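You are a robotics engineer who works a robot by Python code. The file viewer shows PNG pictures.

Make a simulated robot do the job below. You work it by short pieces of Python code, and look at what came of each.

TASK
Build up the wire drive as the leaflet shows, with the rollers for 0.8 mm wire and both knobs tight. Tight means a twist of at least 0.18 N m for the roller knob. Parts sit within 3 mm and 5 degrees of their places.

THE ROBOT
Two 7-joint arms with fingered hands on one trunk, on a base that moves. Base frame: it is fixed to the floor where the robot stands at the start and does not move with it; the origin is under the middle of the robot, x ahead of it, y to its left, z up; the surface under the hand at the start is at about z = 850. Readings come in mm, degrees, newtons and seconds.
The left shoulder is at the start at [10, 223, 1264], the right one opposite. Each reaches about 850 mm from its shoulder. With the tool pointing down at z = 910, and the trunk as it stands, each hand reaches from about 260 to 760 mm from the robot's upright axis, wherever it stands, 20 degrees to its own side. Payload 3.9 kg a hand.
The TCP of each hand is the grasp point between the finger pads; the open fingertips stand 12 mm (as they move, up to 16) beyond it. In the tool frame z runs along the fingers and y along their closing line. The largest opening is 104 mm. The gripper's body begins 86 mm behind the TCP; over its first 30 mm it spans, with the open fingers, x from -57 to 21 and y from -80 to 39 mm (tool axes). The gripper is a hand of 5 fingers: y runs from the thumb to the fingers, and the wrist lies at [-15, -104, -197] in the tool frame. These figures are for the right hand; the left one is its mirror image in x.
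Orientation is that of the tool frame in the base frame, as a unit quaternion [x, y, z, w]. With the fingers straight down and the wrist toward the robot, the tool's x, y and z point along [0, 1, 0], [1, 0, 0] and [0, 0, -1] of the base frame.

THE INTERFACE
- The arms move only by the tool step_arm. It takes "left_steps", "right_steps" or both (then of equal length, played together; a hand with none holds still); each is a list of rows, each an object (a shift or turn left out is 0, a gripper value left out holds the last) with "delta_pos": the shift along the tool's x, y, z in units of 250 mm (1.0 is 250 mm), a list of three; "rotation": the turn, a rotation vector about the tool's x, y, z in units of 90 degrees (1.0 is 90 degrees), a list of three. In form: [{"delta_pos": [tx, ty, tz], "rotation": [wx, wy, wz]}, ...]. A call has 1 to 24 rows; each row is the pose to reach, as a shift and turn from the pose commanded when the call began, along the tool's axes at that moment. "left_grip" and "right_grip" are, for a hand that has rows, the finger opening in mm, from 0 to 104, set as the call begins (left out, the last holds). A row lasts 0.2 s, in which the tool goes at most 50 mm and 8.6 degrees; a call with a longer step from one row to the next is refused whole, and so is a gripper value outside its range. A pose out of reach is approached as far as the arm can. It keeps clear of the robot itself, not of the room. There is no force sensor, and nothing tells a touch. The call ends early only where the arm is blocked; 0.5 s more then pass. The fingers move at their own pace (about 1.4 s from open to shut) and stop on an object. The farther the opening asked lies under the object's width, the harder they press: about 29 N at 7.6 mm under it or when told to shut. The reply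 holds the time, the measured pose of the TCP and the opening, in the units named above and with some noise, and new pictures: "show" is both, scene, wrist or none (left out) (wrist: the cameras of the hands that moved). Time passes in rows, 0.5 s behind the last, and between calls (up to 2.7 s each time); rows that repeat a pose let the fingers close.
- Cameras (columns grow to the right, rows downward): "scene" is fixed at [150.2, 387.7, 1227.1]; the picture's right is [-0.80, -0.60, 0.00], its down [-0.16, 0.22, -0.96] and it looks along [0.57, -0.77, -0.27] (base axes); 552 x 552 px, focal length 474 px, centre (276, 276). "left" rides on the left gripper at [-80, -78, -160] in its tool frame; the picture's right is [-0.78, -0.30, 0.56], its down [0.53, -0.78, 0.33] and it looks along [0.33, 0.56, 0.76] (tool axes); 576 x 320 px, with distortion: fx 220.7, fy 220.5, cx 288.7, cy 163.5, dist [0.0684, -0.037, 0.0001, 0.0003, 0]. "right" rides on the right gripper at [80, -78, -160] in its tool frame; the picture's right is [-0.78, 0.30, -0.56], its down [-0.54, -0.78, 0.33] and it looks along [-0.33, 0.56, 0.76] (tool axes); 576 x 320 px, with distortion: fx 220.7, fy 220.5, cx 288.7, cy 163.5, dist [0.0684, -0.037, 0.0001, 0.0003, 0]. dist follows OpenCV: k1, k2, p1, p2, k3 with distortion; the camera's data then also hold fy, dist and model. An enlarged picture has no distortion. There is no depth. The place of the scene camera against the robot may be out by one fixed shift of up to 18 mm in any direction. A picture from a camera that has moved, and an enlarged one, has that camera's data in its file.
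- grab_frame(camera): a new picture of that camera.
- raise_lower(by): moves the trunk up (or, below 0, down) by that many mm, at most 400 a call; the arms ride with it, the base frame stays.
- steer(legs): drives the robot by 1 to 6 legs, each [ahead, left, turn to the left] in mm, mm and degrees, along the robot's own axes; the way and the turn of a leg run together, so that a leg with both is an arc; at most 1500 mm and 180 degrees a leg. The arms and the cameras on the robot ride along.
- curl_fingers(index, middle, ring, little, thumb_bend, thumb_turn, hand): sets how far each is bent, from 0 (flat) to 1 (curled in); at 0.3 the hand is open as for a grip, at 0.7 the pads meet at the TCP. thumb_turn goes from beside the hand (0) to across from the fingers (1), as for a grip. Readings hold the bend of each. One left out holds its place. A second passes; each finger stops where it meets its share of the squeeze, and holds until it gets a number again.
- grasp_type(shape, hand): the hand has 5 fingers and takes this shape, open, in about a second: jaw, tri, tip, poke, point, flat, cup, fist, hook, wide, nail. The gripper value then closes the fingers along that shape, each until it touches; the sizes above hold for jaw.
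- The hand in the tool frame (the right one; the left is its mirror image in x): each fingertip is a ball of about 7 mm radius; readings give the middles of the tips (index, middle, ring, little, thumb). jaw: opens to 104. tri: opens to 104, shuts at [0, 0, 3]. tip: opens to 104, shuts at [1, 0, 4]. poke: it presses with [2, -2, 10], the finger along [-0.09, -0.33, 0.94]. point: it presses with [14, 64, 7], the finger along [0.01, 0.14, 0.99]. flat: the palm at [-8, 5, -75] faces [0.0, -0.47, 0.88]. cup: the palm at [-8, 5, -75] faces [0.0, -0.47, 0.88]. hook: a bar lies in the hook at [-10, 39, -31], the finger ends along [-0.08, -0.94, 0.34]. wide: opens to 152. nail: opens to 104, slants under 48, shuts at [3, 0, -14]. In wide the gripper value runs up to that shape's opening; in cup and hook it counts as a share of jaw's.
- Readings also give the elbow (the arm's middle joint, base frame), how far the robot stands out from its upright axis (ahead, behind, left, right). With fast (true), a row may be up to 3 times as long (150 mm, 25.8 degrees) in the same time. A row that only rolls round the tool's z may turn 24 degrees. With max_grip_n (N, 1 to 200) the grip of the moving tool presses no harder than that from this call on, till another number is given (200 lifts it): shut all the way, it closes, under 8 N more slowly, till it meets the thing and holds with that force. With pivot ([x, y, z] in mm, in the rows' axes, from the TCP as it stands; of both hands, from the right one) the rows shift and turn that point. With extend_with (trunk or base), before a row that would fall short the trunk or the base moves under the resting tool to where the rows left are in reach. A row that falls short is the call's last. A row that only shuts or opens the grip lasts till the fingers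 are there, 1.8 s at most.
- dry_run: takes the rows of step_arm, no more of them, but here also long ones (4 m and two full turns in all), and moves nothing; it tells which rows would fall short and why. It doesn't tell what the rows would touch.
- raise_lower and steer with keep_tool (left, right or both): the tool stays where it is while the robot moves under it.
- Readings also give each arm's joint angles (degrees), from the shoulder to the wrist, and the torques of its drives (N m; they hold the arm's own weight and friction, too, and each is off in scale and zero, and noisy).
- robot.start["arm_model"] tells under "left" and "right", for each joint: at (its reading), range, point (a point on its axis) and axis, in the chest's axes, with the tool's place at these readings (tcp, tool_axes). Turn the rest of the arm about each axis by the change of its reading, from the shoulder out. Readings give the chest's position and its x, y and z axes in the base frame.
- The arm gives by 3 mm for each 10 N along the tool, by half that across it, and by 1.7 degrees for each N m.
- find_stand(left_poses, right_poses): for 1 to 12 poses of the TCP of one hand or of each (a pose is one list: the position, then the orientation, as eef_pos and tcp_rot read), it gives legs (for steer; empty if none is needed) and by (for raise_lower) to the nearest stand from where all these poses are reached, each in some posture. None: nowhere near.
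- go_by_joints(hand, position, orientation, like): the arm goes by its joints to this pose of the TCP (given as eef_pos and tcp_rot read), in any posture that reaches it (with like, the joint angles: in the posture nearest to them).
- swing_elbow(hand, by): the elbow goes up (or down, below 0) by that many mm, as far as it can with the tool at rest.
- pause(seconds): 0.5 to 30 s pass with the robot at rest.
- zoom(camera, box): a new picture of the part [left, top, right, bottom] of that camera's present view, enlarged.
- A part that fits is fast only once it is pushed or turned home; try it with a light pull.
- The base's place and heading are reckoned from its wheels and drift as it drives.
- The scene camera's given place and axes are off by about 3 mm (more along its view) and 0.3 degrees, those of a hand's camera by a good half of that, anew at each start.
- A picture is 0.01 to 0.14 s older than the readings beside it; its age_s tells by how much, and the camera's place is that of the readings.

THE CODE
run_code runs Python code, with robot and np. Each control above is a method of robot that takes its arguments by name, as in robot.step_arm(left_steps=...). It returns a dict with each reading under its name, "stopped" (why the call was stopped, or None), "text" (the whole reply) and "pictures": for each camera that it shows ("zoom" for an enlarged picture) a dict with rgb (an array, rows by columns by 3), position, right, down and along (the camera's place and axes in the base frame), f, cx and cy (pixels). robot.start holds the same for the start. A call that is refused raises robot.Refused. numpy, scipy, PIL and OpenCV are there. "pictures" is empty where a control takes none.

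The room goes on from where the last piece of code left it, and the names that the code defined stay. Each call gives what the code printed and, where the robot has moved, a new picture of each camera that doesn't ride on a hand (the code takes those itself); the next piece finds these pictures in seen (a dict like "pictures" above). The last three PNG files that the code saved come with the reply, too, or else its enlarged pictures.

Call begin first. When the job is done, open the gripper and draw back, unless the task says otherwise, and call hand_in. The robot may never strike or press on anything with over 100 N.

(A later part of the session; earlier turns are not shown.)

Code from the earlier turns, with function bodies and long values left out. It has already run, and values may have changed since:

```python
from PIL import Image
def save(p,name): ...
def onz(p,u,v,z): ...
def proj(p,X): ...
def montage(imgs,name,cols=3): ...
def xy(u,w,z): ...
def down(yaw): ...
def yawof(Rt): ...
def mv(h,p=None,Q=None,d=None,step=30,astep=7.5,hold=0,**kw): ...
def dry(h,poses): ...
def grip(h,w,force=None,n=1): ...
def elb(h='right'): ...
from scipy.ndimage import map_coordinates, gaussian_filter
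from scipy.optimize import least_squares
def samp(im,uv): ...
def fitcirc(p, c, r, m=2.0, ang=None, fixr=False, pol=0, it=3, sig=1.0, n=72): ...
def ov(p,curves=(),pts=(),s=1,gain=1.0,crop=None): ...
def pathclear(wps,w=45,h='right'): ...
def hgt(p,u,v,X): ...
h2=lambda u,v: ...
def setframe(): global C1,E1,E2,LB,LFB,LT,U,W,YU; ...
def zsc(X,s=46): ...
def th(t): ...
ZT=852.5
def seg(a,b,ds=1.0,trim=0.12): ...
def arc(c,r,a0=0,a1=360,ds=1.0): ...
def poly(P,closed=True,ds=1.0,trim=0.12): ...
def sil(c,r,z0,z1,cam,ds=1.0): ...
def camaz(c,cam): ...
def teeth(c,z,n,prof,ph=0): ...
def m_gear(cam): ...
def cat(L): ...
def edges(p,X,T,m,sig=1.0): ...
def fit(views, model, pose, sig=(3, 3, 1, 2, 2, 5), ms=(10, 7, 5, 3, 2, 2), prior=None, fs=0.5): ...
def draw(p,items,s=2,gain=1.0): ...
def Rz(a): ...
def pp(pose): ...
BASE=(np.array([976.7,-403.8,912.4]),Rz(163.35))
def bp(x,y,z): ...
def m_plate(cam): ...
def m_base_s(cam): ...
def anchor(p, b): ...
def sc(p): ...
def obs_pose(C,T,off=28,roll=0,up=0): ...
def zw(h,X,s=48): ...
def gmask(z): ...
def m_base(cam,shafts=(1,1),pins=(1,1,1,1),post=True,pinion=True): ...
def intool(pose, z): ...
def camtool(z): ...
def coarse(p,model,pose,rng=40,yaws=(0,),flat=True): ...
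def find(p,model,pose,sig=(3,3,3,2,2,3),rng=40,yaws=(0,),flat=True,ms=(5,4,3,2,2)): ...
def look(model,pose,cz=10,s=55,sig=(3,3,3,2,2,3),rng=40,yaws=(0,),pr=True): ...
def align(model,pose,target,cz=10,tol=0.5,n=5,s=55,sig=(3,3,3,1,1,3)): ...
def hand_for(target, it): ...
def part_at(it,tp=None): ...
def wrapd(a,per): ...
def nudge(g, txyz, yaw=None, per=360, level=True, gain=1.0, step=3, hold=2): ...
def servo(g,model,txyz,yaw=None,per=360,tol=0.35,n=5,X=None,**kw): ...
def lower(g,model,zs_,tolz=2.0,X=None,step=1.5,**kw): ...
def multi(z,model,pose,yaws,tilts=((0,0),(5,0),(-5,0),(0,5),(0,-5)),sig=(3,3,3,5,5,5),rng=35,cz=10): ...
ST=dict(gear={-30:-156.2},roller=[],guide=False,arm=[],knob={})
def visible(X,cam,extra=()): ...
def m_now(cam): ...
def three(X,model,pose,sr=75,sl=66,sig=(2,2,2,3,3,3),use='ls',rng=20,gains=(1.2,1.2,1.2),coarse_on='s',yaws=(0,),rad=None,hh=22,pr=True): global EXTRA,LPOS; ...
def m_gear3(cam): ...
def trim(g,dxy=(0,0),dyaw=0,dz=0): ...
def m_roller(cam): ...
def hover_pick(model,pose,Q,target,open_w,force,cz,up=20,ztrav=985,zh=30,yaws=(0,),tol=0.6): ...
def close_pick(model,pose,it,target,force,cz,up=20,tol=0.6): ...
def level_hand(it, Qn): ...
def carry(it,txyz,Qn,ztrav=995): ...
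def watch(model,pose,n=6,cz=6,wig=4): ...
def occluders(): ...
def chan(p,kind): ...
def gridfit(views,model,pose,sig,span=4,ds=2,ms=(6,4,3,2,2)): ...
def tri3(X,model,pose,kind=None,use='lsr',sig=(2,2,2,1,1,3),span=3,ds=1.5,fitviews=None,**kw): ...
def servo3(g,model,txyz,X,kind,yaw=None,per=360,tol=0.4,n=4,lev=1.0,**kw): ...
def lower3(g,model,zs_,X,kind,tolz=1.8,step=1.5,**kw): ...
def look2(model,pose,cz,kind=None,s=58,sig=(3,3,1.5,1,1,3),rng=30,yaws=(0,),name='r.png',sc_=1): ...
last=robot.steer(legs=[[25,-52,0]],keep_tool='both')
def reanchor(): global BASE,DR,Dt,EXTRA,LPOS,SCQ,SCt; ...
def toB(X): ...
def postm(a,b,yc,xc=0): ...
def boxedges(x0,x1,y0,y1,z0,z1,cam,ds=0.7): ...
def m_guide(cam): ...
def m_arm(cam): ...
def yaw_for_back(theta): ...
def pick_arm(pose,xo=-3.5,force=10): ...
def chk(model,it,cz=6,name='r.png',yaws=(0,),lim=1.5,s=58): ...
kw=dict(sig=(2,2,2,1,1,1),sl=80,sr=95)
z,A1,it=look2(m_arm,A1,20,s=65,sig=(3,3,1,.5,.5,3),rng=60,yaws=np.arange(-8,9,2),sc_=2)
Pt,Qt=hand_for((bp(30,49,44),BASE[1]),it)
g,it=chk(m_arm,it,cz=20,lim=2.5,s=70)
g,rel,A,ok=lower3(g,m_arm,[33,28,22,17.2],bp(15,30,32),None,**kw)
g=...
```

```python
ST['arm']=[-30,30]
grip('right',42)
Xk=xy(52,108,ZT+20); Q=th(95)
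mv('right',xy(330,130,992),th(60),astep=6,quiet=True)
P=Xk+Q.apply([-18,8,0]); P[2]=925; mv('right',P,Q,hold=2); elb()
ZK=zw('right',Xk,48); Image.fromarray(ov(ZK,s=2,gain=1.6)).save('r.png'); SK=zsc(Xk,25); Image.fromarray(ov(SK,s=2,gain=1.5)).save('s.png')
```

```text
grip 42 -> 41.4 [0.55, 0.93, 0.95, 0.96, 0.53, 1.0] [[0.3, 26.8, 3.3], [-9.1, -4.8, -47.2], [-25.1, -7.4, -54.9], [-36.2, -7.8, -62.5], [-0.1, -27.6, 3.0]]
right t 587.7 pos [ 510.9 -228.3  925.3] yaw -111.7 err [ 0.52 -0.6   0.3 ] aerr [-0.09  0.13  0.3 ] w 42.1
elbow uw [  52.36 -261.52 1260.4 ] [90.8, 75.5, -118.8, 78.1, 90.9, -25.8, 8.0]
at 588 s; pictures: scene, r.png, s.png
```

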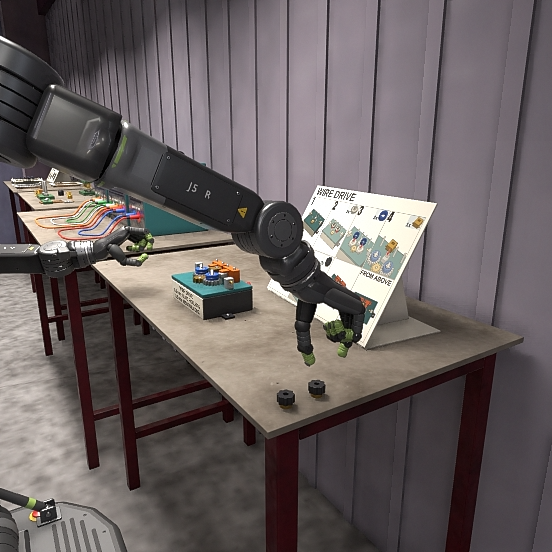

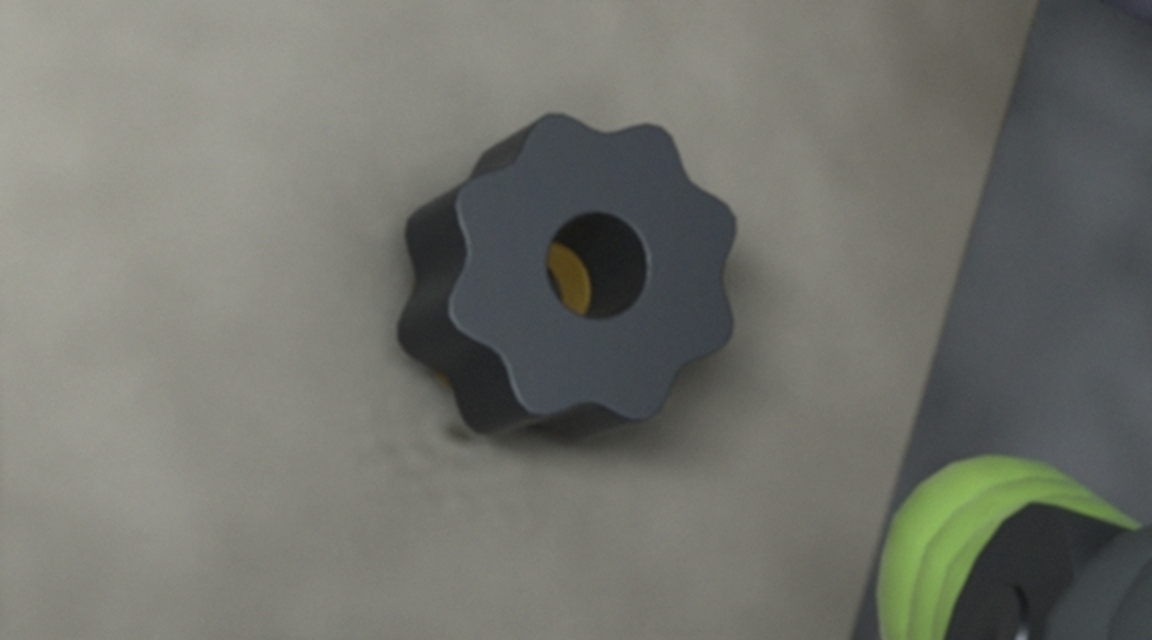

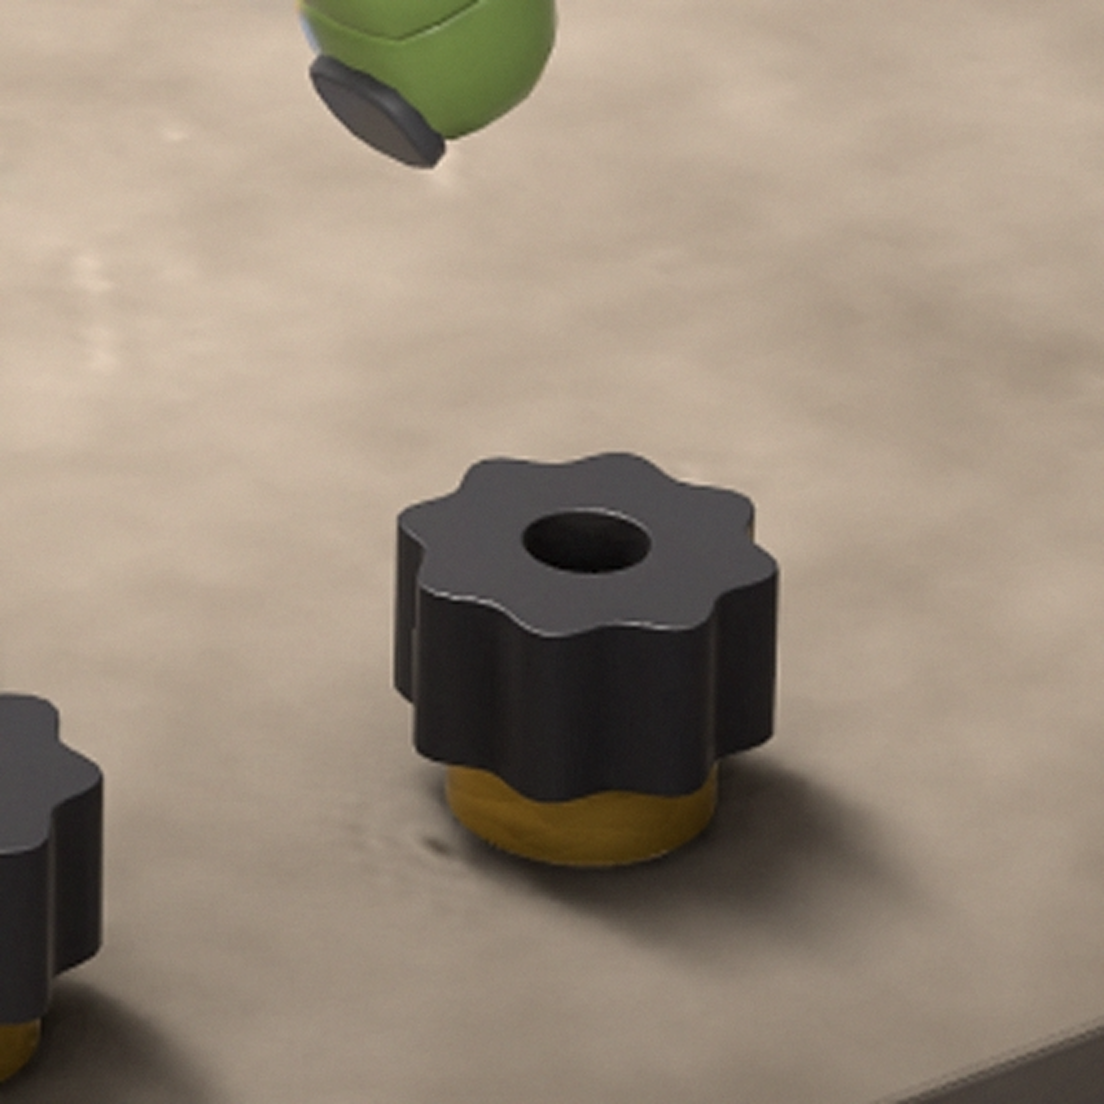

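```python
KH=20.0
c,r,e=fitcirc(ZK,onz(ZK,*h2(598,265),ZT+KH),4.3,1.0,pol=1); print(c,r)
im=gaussian_filter(np.asarray(ZK['rgb']).astype(float),(1,1,0)); ph=np.radians(np.arange(0,360,2.)); t=np.arange(10,14.5,0.03); rr=[]
for a_ in ph:
    v=samp(im,proj(ZK,c+t[:,None]*[np.cos(a_),np.sin(a_),0])); rr.append(t[np.linalg.norm(np.gradient(v,axis=0),axis=1).argmax()])
rr=np.array(rr); so=least_squares(lambda x:rr-(x[0]+x[1]*np.cos(8*(ph-x[2]))+x[3]*np.cos(16*(ph-x[2]))+x[4]*np.cos(ph)+x[5]*np.sin(ph)),[12,1,ph[rr.argmax()],0,0,0],loss='cauchy',f_scale=0.1); print(so.x,np.degrees(so.x[2])%45)
X=onz(SK,*h2(587,541),ZT+KH); o=SK['position']; dv=(X-o)*[1,1,0]; dv/=np.linalg.norm(dv); mmpx=((X-o)@SK['along'])/SK['f']
print('collar r',(718-445)/4*mmpx,'star bottom',hgt(SK,*h2(556,802),X-dv*13)-ZT,'check top',hgt(SK,*h2(556,635),X-dv*13)-ZT,'collar bottom',hgt(SK,*h2(582,866),X-dv*9.5)-ZT)
KP=so.x
def star(a): return KP[0]+abs(KP[1])*np.cos(8*a)+KP[3]*np.cos(16*a)
def starpts(z,a0,a1,da=4):
    a=np.radians(np.arange(a0,a1,da)); f=lambda a:np.c_[star(a)*np.cos(a),star(a)*np.sin(a),0*a+z]; T=f(a+1e-3)-f(a); return f(a),T/np.linalg.norm(T,axis=1)[:,None]
KB=6.3; KC=9.6
def m_knob(cam):
    el=np.degrees(np.arctan2(cam[2]-KH,np.hypot(cam[0],cam[1]))); az=camaz((0,0),cam); L=[]
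    if el>10: L+=[starpts(KH,0,360),arc((0,0,KH),4.35,ds=0.5)]
    else: L+=[starpts(KH,az-80,az+80,5)] if el<0 else [starpts(KH,az+100,az+260,5)]
    L+=[starpts(KB,az-75,az+75)]
    P,_=starpts(0,0,360,1); ang=(np.degrees(np.arctan2(P[:,1]-cam[1],P[:,0]-cam[0]))-az)%360
    for k in (ang.argmin(),ang.argmax()): L.append(seg([*P[k,:2],KB],[*P[k,:2],KH],0.6,0.06))
    if el<35: L+=sil((0,0),KC,0.4,KB-0.3-max(0,8*np.tan(np.radians(el))),cam,0.25)+[arc((0,0,0),KC,az-80,az+80,0.6)]
    return L
ph0=np.degrees(KP[2])+(22.5 if KP[1]<0 else 0)
KN,inf=fit(ZK,m_knob,(np.r_[c[:2],ZT],Rz(ph0%45)),sig=(2,2,2,2,2,3),ms=(4,3,2)); print(pp(KN),inf)
k2,inf=find(SK,m_knob,KN,sig=(3,3,3,.5,.5,3),rng=90,flat=False); print(pp(k2),inf)
Image.fromarray(draw(ZK,[(m_knob,KN)],1,1.5)).save('r.png'); Image.fromarray(draw(SK,[(m_knob,k2)],2,1.5)).save('s.png')
```

```text
[ 527.55 -231.04  872.5 ] 4.474726603815859
[12.37  1.02  5.92 -0.01 -0.05 -0.13] 24.050103244319587
collar r 9.507020533745187 star bottom 7.038299207086311 check top 19.84653967283839 collar bottom 0.1470399596465768
t [ 526.4  -231.84  850.9 ] tilt(xy) [1.31 1.02] yaw 24.39 {'inl': [0.77], 'sd': array([0.1 , 0.07, 0.23, 0.18, 0.18, 0.17])}
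t [ 531.94 -234.93  849.53] tilt(xy) [-0.08  0.68] yaw 24.30 {'inl': [0.55], 'sd': array([0.4 , 0.57, 0.38, 0.11, 0.11, 0.23])}
at 588 s; pictures: r.png, s.png
```

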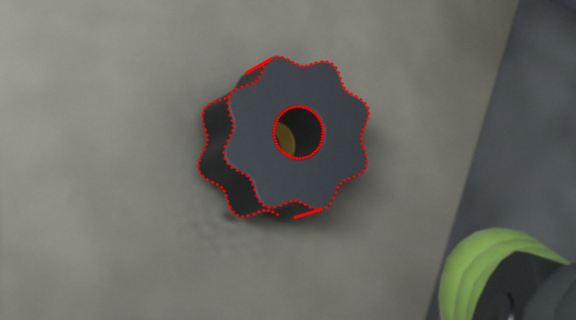

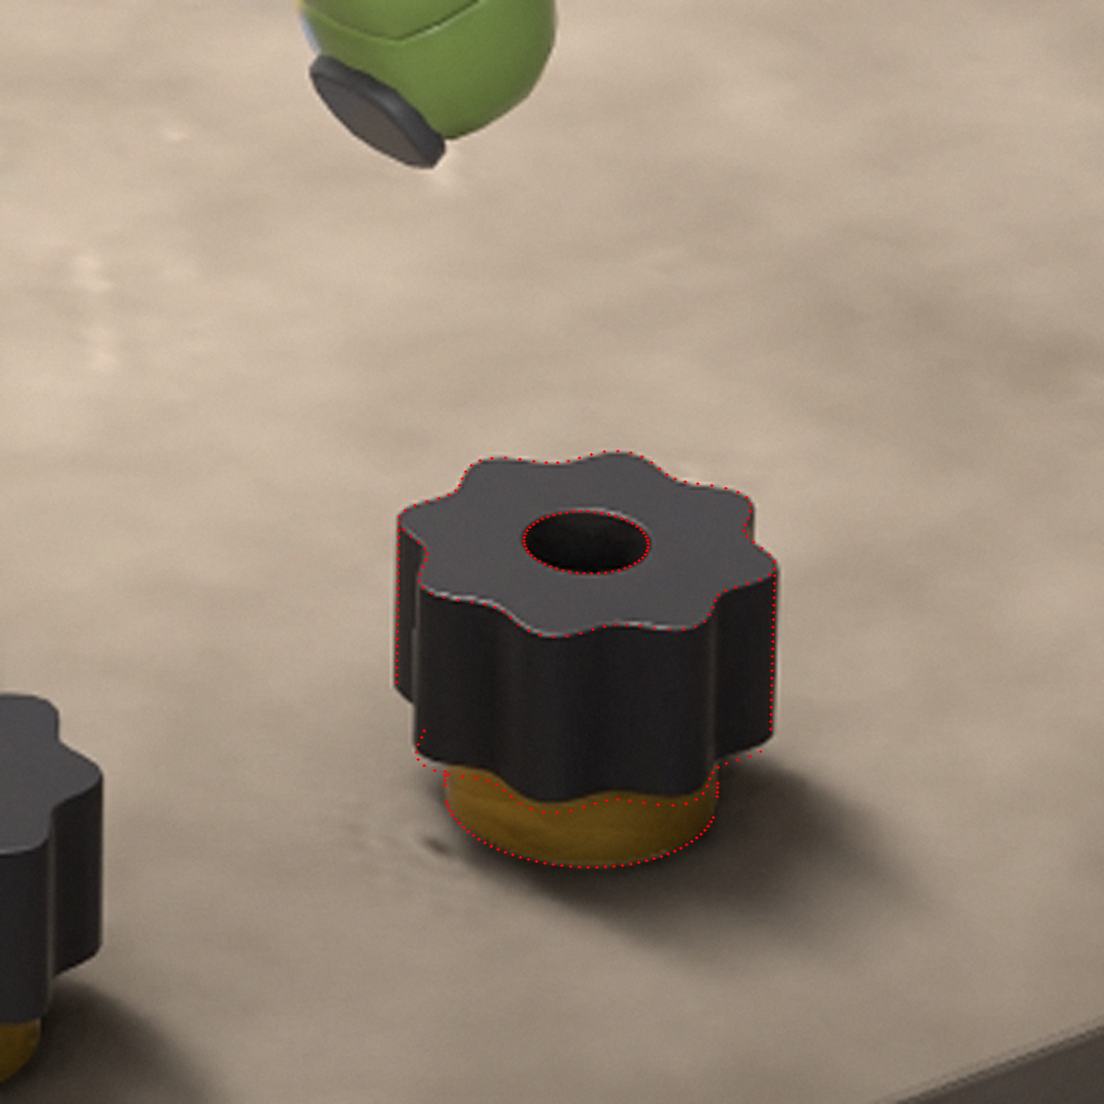

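```python
KB=7.1; KC=9.55
def valley_yaw(pose,near):
    xa=pose[1].apply([1,0,0]); v=np.degrees(np.arctan2(xa[1],xa[0]))+22.5
    return near+wrapd(v-near,45)
def pick_knob(pose,theta,force=8):
    Q=down(valley_yaw(pose,YU-theta)); tg=np.array([0.1,-0.3,17.3]); print('theta',YU-yawof(Q))
    grip('right',38)
    mv('right',pose[0]-Q.apply(tg)+[0,0,22],Q,step=12,hold=2)
    z,pose,it=look2(m_knob,pose,14,s=55,sig=(3,3,1,.5,.5,3))
    mv('right',d=Q.apply(it[0]-tg-[0,0,2]),step=5,hold=2)
    z,pose,it=align(m_knob,pose,tg,cz=14,tol=0.5,s=55,sig=(3,3,1,.5,.5,3),n=6); print(it[1].as_euler('zyx',degrees=True))
    grip('right',0,force=force,n=5)
    mv('right',d=[0,0,5],step=2,hold=2)
    g,it,ims=watch(m_knob,(pose[0]+[0,0,5],pose[1]),4,cz=14,wig=3)
    montage([draw(z,[(m_knob,pose)],1,1.4)]+ims[::2]+ims[-1:],'r.png',2); save(zsc(g[0]+[0,0,20],35),'s.png')
    return g,it
g,it=pick_knob((np.r_[c[:2],ZT],Rz(24.3)),116)
```

```text
theta 116.22418229903097
grip 38 -> 36.6 [0.58, 0.93, 0.95, 0.96, 0.56, 1.0] [[1.4, 23.0, 3.1], [-8.8, -4.7, -47.9], [-25.3, -7.0, -56.2], [-37.0, -8.1, -61.6], [-0.8, -23.2, 1.7]]
right t 589.9 pos [ 526.7 -233.9  893.2] yaw -133.2 err [-0.57 -2.71  1.4 ] aerr [-0.04 -0.11  0.02] w 39.0
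   t [ 528.05 -230.83  850.78] tilt(xy) [0.58 0.15] yaw 24.17 [0.81] in tool [-0.06 -1.8  40.92] tilt [-0.42  0.55]
right t 591.3 pos [ 526.8 -233.   870.4] yaw -133.2 err [-1.38 -3.01  0.22] aerr [ 0.02 -0.26  0.02] w 39.0
   t [ 527.23 -230.88  851.62] tilt(xy) [0.73 0.35] yaw 24.21 [0.78] in tool [-0.04  0.19 18.79]
   t [ 527.8  -231.78  851.52] tilt(xy) [0.6 0.3] yaw 24.29 [0.78] in tool [ 0.18 -0.42 17.99]
   t [ 527.19 -231.61  851.15] tilt(xy) [0.64 0.27] yaw 24.21 [0.78] in tool [-0.08 -0.69 16.76]
   t [ 528.26 -231.45  849.57] tilt(xy) [0.55 0.26] yaw 24.24 [0.81] in tool [ 0.96 -0.11 17.94]
   t [ 526.46 -231.09  851.7 ] tilt(xy) [0.58 0.36] yaw 24.15 [0.78] in tool [-0.63 -0.2  17.1 ]
   t [ 527.98 -231.72  850.83] tilt(xy) [0.63 0.3 ] yaw 24.20 [0.79] in tool [ 0.2  -0.38 16.67]
[ 67.38   0.43 179.16]
grip 0 -> 21.4 [0.62, 0.99, 1.0, 1.0, 0.61, 1.0] [[0.2, 15.6, 4.2], [-8.3, -3.4, -56.6], [-25.1, -7.3, -64.6], [-36.4, -8.0, -69.2], [-0.3, -19.4, 3.0]]
right t 598.3 pos [ 525.5 -232.   873.4] yaw -133.2 err [-2.42 -1.9   0.29] aerr [ 0.02 -0.26  0.02] w 21.4
598.3 in tool [ 0.69 -0.02 16.72] tilt [-0.76  0.42] [0.63] 21.4 [[0.2, 15.6, 4.2], [-7.9, -1.9, -58.1], [-0.3, -19.4, 3.0]]
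601.2 in tool [ 0.09  0.17 16.43] tilt [-0.86  0.55] [0.64] 21.4 [[0.2, 15.6, 4.2], [-7.9, -1.9, -58.1], [-0.3, -19.4, 3.0]]
604.1 in tool [ 0.4   0.09 16.51] tilt [-0.81  0.38] [0.65] 21.4 [[0.2, 15.6, 4.2], [-7.9, -1.9, -58.1], [-0.3, -19.4, 3.0]]
606.9 in tool [ 0.32  0.43 16.37] tilt [-0.83  0.52] [0.62] 21.4 [[0.2, 15.6, 4.2], [-7.9, -1.9, -58.1], [-0.3, -19.4, 3.0]]
at 607 s; pictures: scene, r.png, s.png
```

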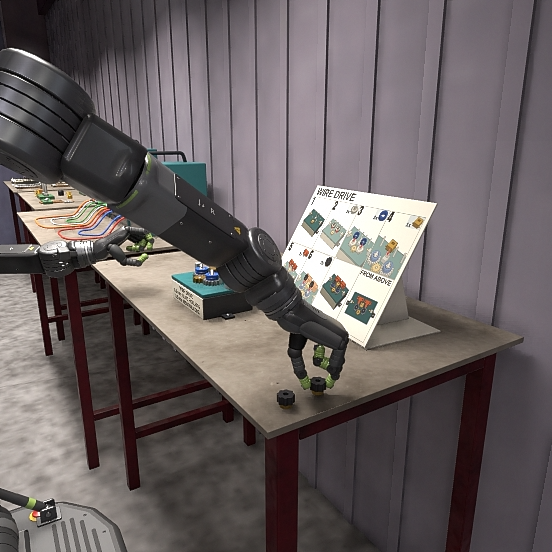

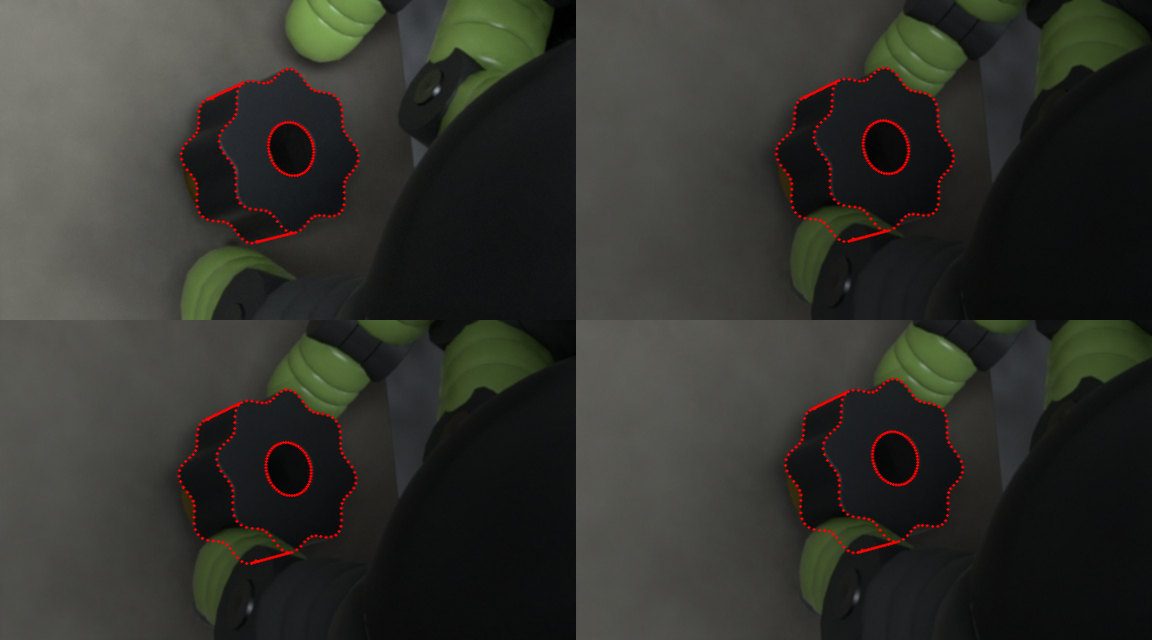

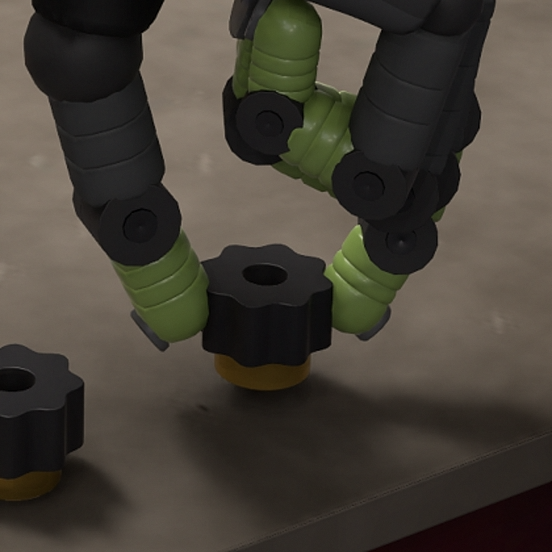

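```python
mv('right',d=[0,0,35],step=6,hold=1); g,it=chk(m_knob,it,cz=14,lim=2)
mv('right',xy(345,140,912),th(40),step=15,astep=4,hold=1); g,it=chk(m_knob,it,cz=14,lim=2); elb()
mv('right',xy(365,145,982),th(0),step=10,astep=4,hold=1); g,it=chk(m_knob,it,cz=14,lim=2)
Qt=th(-5); Pt=bp(-30,0,42)-Qt.apply(it[0])
mv('right',np.r_[Pt[:2],982],Qt,step=12,astep=3,hold=1); mv('right',Pt,Qt,step=4,hold=2); elb(); g,it=chk(m_knob,it,cz=14,lim=2)
print([l for l in last['text'].split('\n') if 'allow' in l])
print(dry('right',[(Pt-[0,0,10],th(t)) for t in range(-5,190,15)])[:500])
kw=dict(sig=(2,2,2,1,1,2),sl=66,sr=80,rad=12,hh=20)
g,rel,A=tri3(bp(-15,10,38),m_knob,g,None,**kw)
```

```text
right t 608.5 pos [ 527.5 -232.3  908.1] yaw -133.2 err [-0.42 -2.2  -0.01] aerr [ 0.02 -0.26  0.02] w 21.4
608.5 in tool [ 0.16  0.34 16.67] tilt [-0.78  0.35] [0.68] 21.4
right t 613.7 pos [ 800.  -343.1  911.3] yaw -56.8 err [-0.96  0.07 -0.7 ] aerr [-0.07  0.22  0.22] w 19.5
613.7 in tool [ 0.67  0.16 17.39] tilt [-0.99  0.92] [0.66] 19.5
elbow uw [ 111.65 -147.78 1240.9 ] [84.9, 53.1, -111.5, 89.6, 103.9, -29.4, -26.5]
right t 616.3 pos [ 818.  -354.7  980.7] yaw -17.0 err [-0.63 -0.91 -1.3 ] aerr [ 0.07 -0.09 -0.02] w 19.5
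616.3 in tool [ 0.13  0.88 17.25] tilt [-1.23  0.84] [0.61] 19.5
right t 620.4 pos [1005.  -410.7  981.5] yaw -11.8 err [ 1.27  0.92 -0.5 ] aerr [ 0.14 -0.18  0.21] w 19.5
right t 621.6 pos [1003.8 -411.9  971.3] yaw -11.8 err [ 0.07 -0.28 -0.35] aerr [ 0.06 -0.25  0.21] w 19.5
elbow uw [ 253.19  -43.77 1233.6 ] [84.2, 22.6, -99.1, 71.3, 121.3, -55.4, -61.1]
621.6 in tool [ 0.13 -0.02 17.85] tilt [-1.08  0.87] [0.63] 19.5
["right joints allow a turn about the tool's z of: [30.0, -60.0]"]
right hand would fall short: row 13 (row 13: the arm is stretched; short by 1.0 mm and 113.0 degrees; another posture of the arm reaches the last pose; with extend_with the robot looks for a place from which the rows are in reach)
right fingertips at the last pose, as now bent (base frame): [[987.0, -408.0, 957.0], [1007.0, -404.0, 1019.0], [1013.0, -388.0, 1026.0], [1017.0, -376.0, 1032.0], [1021.0, -415.0, 958.0]]
  base l [ 0.28 -0.29  1.1 ] [0.67];  base s [0.02 0.01 0.02] [0.72];  base r [-0.3  -0.81  0.14] [0.26];
  part in base: t [-28.02  -1.77  42.09] tilt(xy) [-0.03 -1.14] yaw -19.15 [0.44, 0.42, 0.48] [0.05 0.05 0.03 0.17 0.15 0.37]
at 622 s; pictures: scene, l.png, s.png, r.png
```

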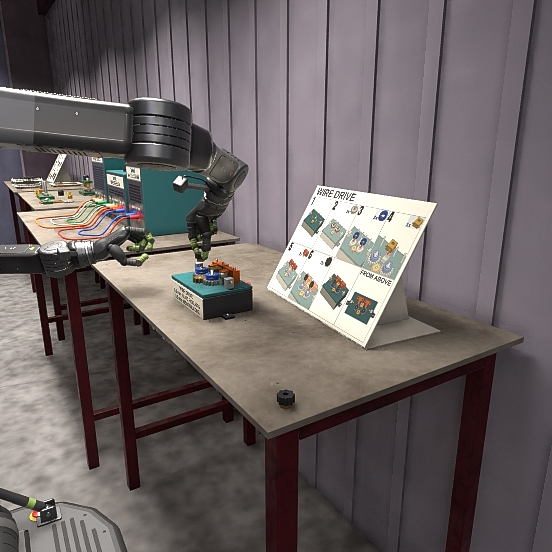

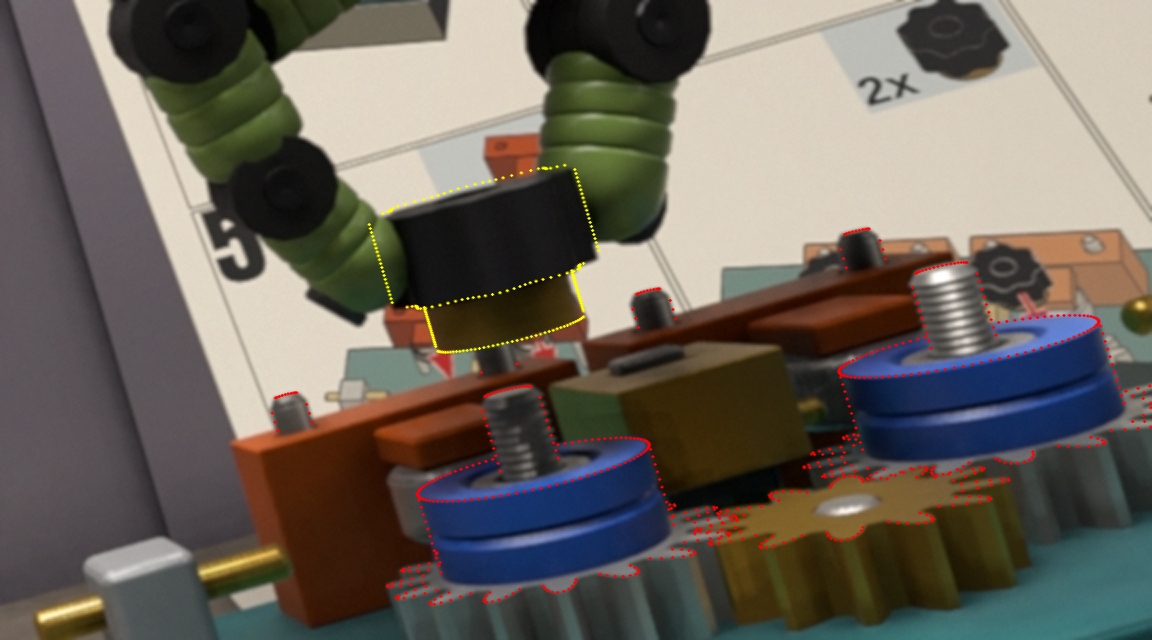

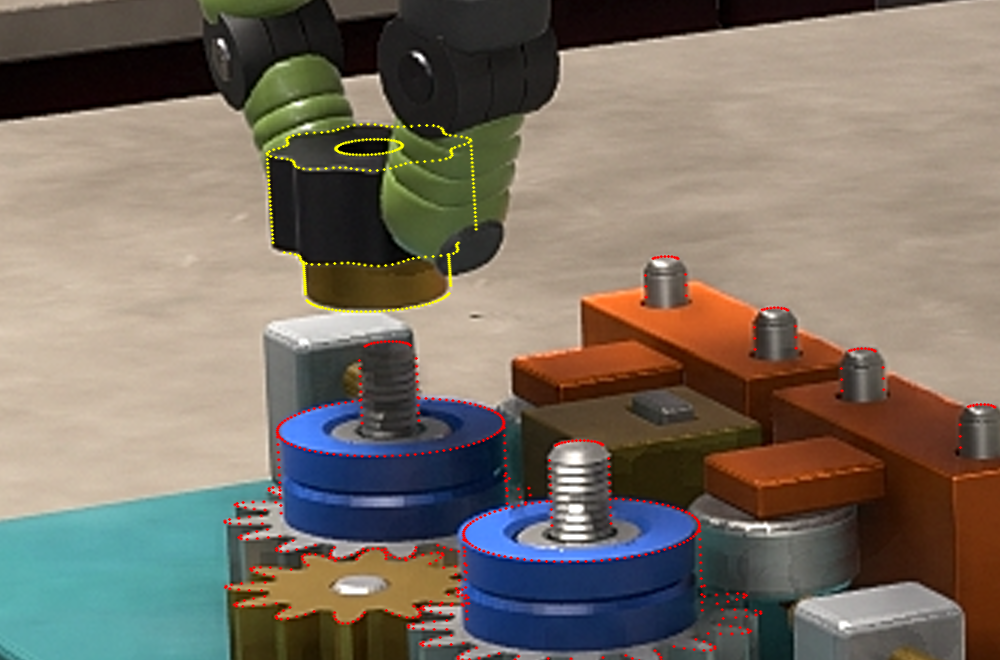

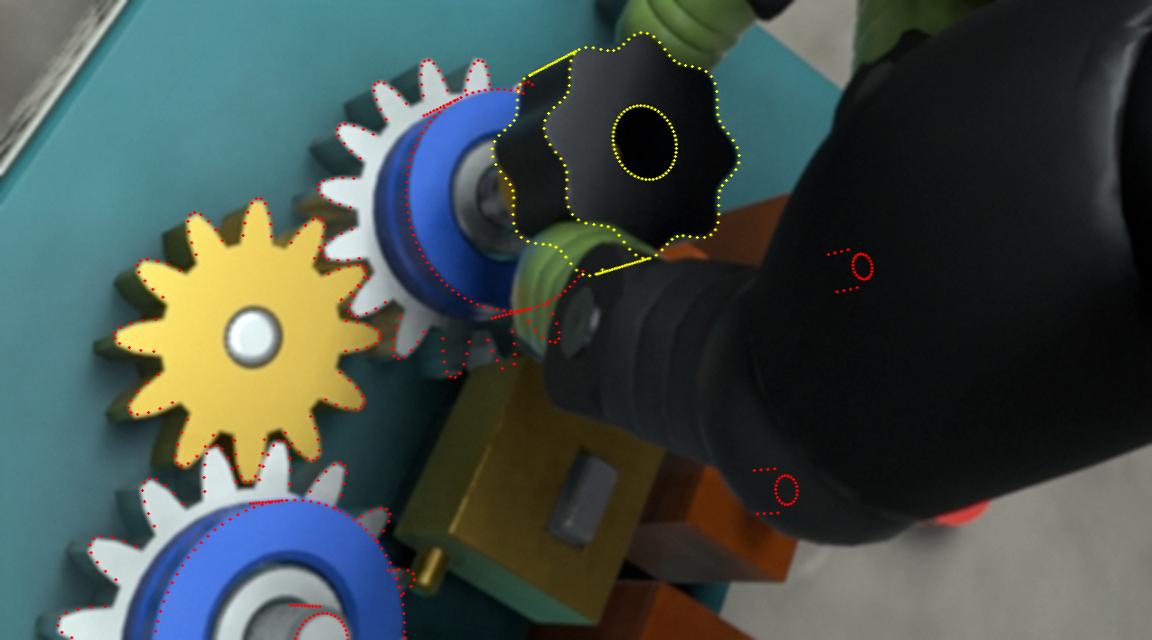

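```python
import inspect
print(last['text'])
X=bp(-28,0,40)
g,rel,A=tri3(X,m_knob,g,None,**kw)
print(robot.start['arm_model']['right'])
```

```text
t: 621.6
left_eef_pos: [1137.1, -366.8, 954.9]
left_tcp_rot: [0.836, -0.181, -0.269, 0.442]
left_width: 9.1
left_shape: nail
left_bend: [0.74, 0.93, 0.95, 0.96, 0.5, 1.0]
left_fingertips: [[-2.8, 12.6, -13.1], [8.8, -4.3, -47.3], [25.2, -7.6, -55.0], [36.4, -8.6, -63.0], [-2.0, -12.9, -14.4]]
left_joint angles: [-14.2, 22.1, -28.9, 115.1, -95.3, -21.9, 122.1]
left_joint torques: [3.73, 1.78, 4.52, 6.91, -0.49, -0.16, -0.04]
left_elbow: [1516.6, -7.0, 967.4]
right_eef_pos: [1003.8, -411.9, 971.3]
right_tcp_rot: [0.776, 0.631, 0.002, 0.001]
right_width: 19.5
right_shape: tip
right_bend: [0.62, 1.0, 1.0, 1.0, 0.62, 1.0]
right_fingertips: [[-0.3, 17.7, 3.9], [-7.9, -1.9, -58.1], [-25.1, -4.1, -65.0], [-37.1, -6.0, -71.6], [0.7, -18.0, 2.7]]
right_joint angles: [84.2, 22.6, -99.1, 71.3, 121.3, -55.4, -61.1]
right_joint torques: [18.48, 0.99, 5.34, -0.15, 0.53, 0.2, 0.21]
right_elbow: [766.8, -140.6, 1233.6]
right joints allow a turn about the tool's z of: [30.0, -60.0]
trunk travel left (down, up): [-383.0, 9.0]
robot x, y, heading: [1181.6, 58.2, -108.8]
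stands out: [582.0, 308.0, 410.0, 404.0]
chest position: [1189.5, 82.7, 1267.7]
chest axes: [[-0.32, -0.9474, -0.0013], [0.9474, -0.32, -0.0002], [-0.0003, -0.0013, 1.0]]
  base l [ 0.33 -0.21  1.11] [0.64];  base s [0.02 0.01 0.02] [0.73];  base r [-0.51 -0.65  0.88] [0.21];
  part in base: t [-28.    -1.74  42.19] tilt(xy) [ 0.06 -2.04] yaw -19.27 [0.43, 0.44, 0.47] [0.05 0.05 0.03 0.17 0.15 0.38]
{'at': [20.31, 50.13, 32.88, 114.4, 57.38, -113.34, -0.04], 'range': [[-66.0, 170.0], [-23.0, 147.0], [-147.0, 147.0], [2.0, 144.0], [-164.0, 164.0], [-115.0, 115.0], [-172.0, 172.0]], 'point': [[38.5, -151.0, 0.9], [38.5, -220.5, 1.1], [60.4, -296.1, -57.8], [124.4, -479.3, -181.6], [181.5, -496.0, -102.7], [282.8, -495.6, 76.3], [316.0, -495.7, 32.4]], 'axis': [[0.0, -1.0, 0.002], [-0.9374, -0.0007, -0.3482], [0.2232, -0.7687, -0.5994], [-0.7333, -0.5375, 0.4164], [0.4927, 0.0019, 0.8702], [-0.0006, -1.0, 0.0026], [0.6039, -0.0024, -0.7971]], 'slides': [False, False, False, False, False, False, False], 'tcp': [387.7, -481.2, -120.7], 'tool_axes': [[0.0, 1.0, -0.003], [1.0, 0.0, 0.0026], [0.0026, -0.003, -1.0]]}
at 622 s; pictures: l.png, s.png, r.png
```

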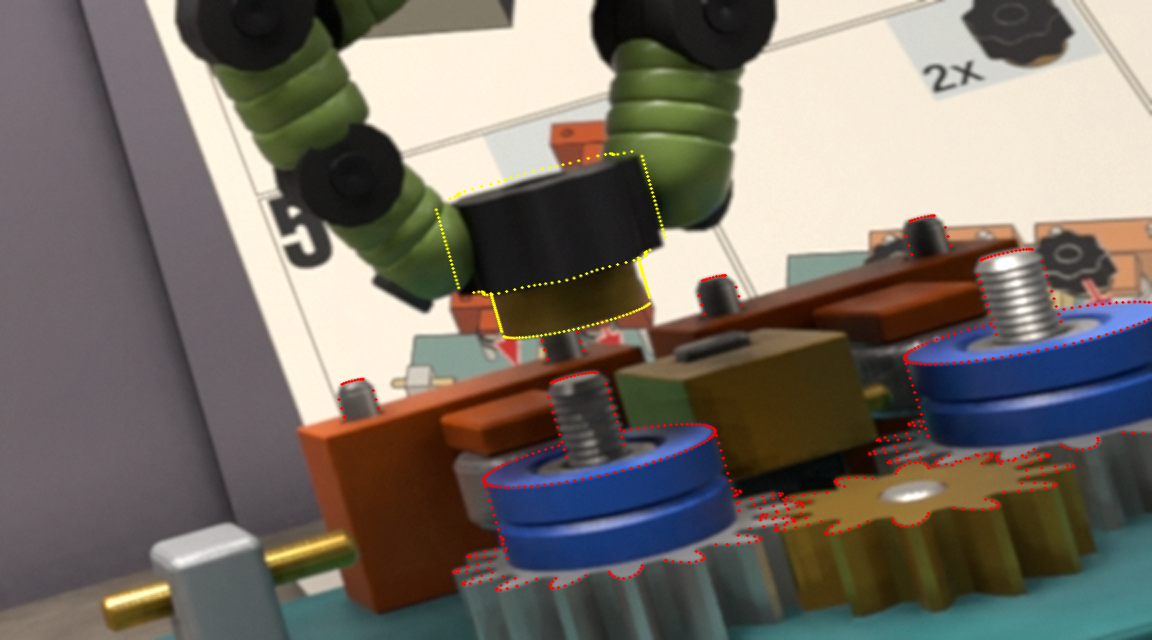

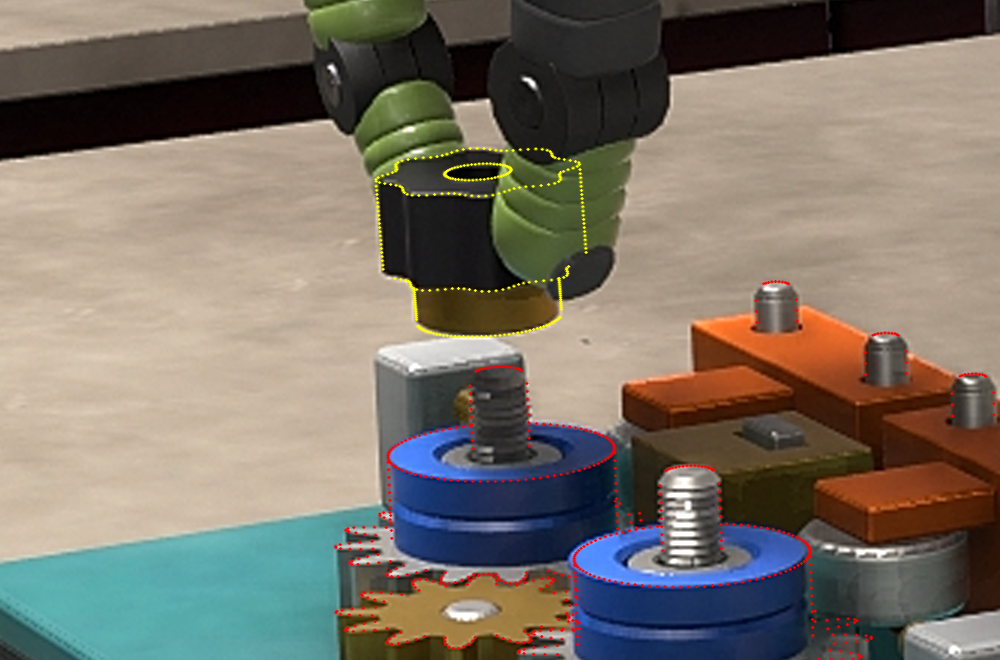

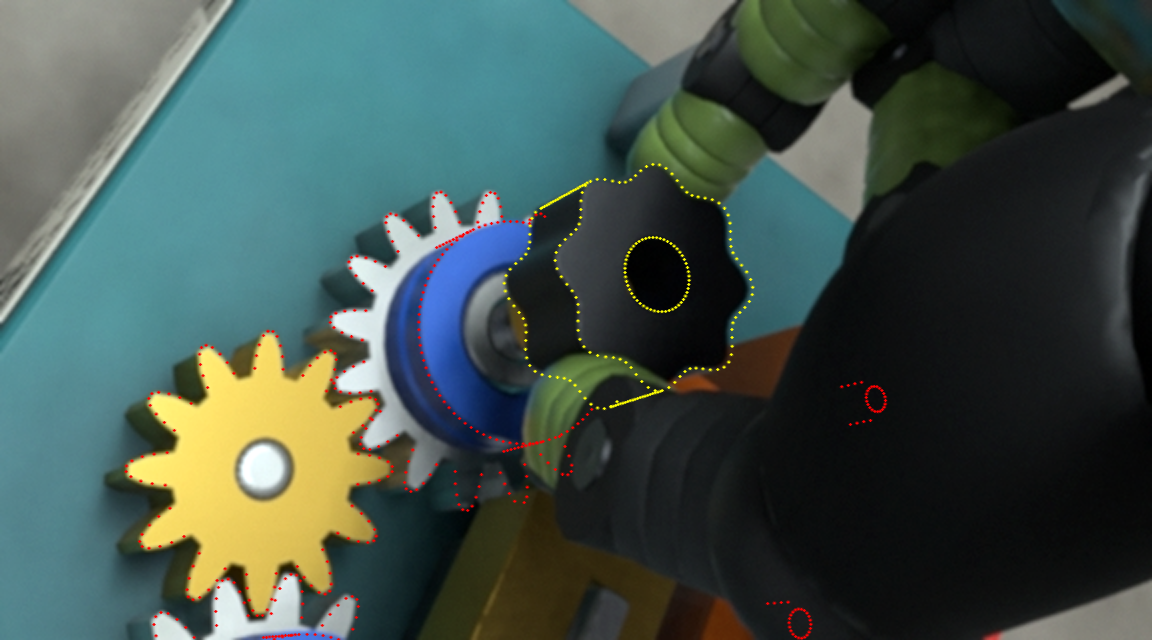

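```python
X=bp(-30,0,36)
g,rel,A=servo3(g,m_knob,(-30,0,38),X,None,tol=0.35,n=4,lev=1.5,**kw)
p=robot.grab_frame(camera='left')['pictures']['left']; Image.fromarray(p['rgb']).resize((1152,640)).save('lf.png')
import os,glob
print(sorted(glob.glob('*.png')))
```

```text
base l [ 0.31 -0.28  1.14] [0.61];  base s [0.02 0.01 0.02] [0.74];  base r [ 0.32 -0.15  1.38] [0.2];
  part in base: t [-30.66   0.17  37.75] tilt(xy) [-0.01 -0.03] yaw -19.06 [0.35, 0.4, 0.45] [0.05 0.05 0.03 0.17 0.15 0.36]
  base l [ 0.29 -0.22  1.14] [0.62];  base s [0.02 0.01 0.02] [0.75];  base r [0.43 1.64 1.43] [0.21];
  part in base: t [-29.94   0.44  37.76] tilt(xy) [-0.09 -0.37] yaw -19.22 [0.33, 0.37, 0.45] [0.05 0.05 0.03 0.17 0.15 0.36]
  base l [ 0.28 -0.24  1.13] [0.6];  base s [0.02 0.01 0.02] [0.74];  base r [-0.91 -0.35  1.12] [0.2];
  part in base: t [-29.58  -0.22  38.65] tilt(xy) [-0.43 -0.39] yaw -19.26 [0.44, 0.42, 0.46] [0.05 0.05 0.03 0.17 0.15 0.35]
  base l [ 0.31 -0.25  1.13] [0.62];  base s [0.02 0.01 0.02] [0.74];  base r [-0.93 -0.38  1.24] [0.2];
  part in base: t [-30.86   0.17  38.85] tilt(xy) [ 0.38 -0.77] yaw -16.98 [0.31, 0.42, 0.47] [0.05 0.06 0.04 0.19 0.17 0.34]
['a.png', 'b.png', 'c.png', 'h.png', 'l.png', 'lf.png', 'r.png', 's.png', 'v1.png', 'v2.png', 'v3.png']
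at 625 s; pictures: scene, s.png, r.png, lf.png
```

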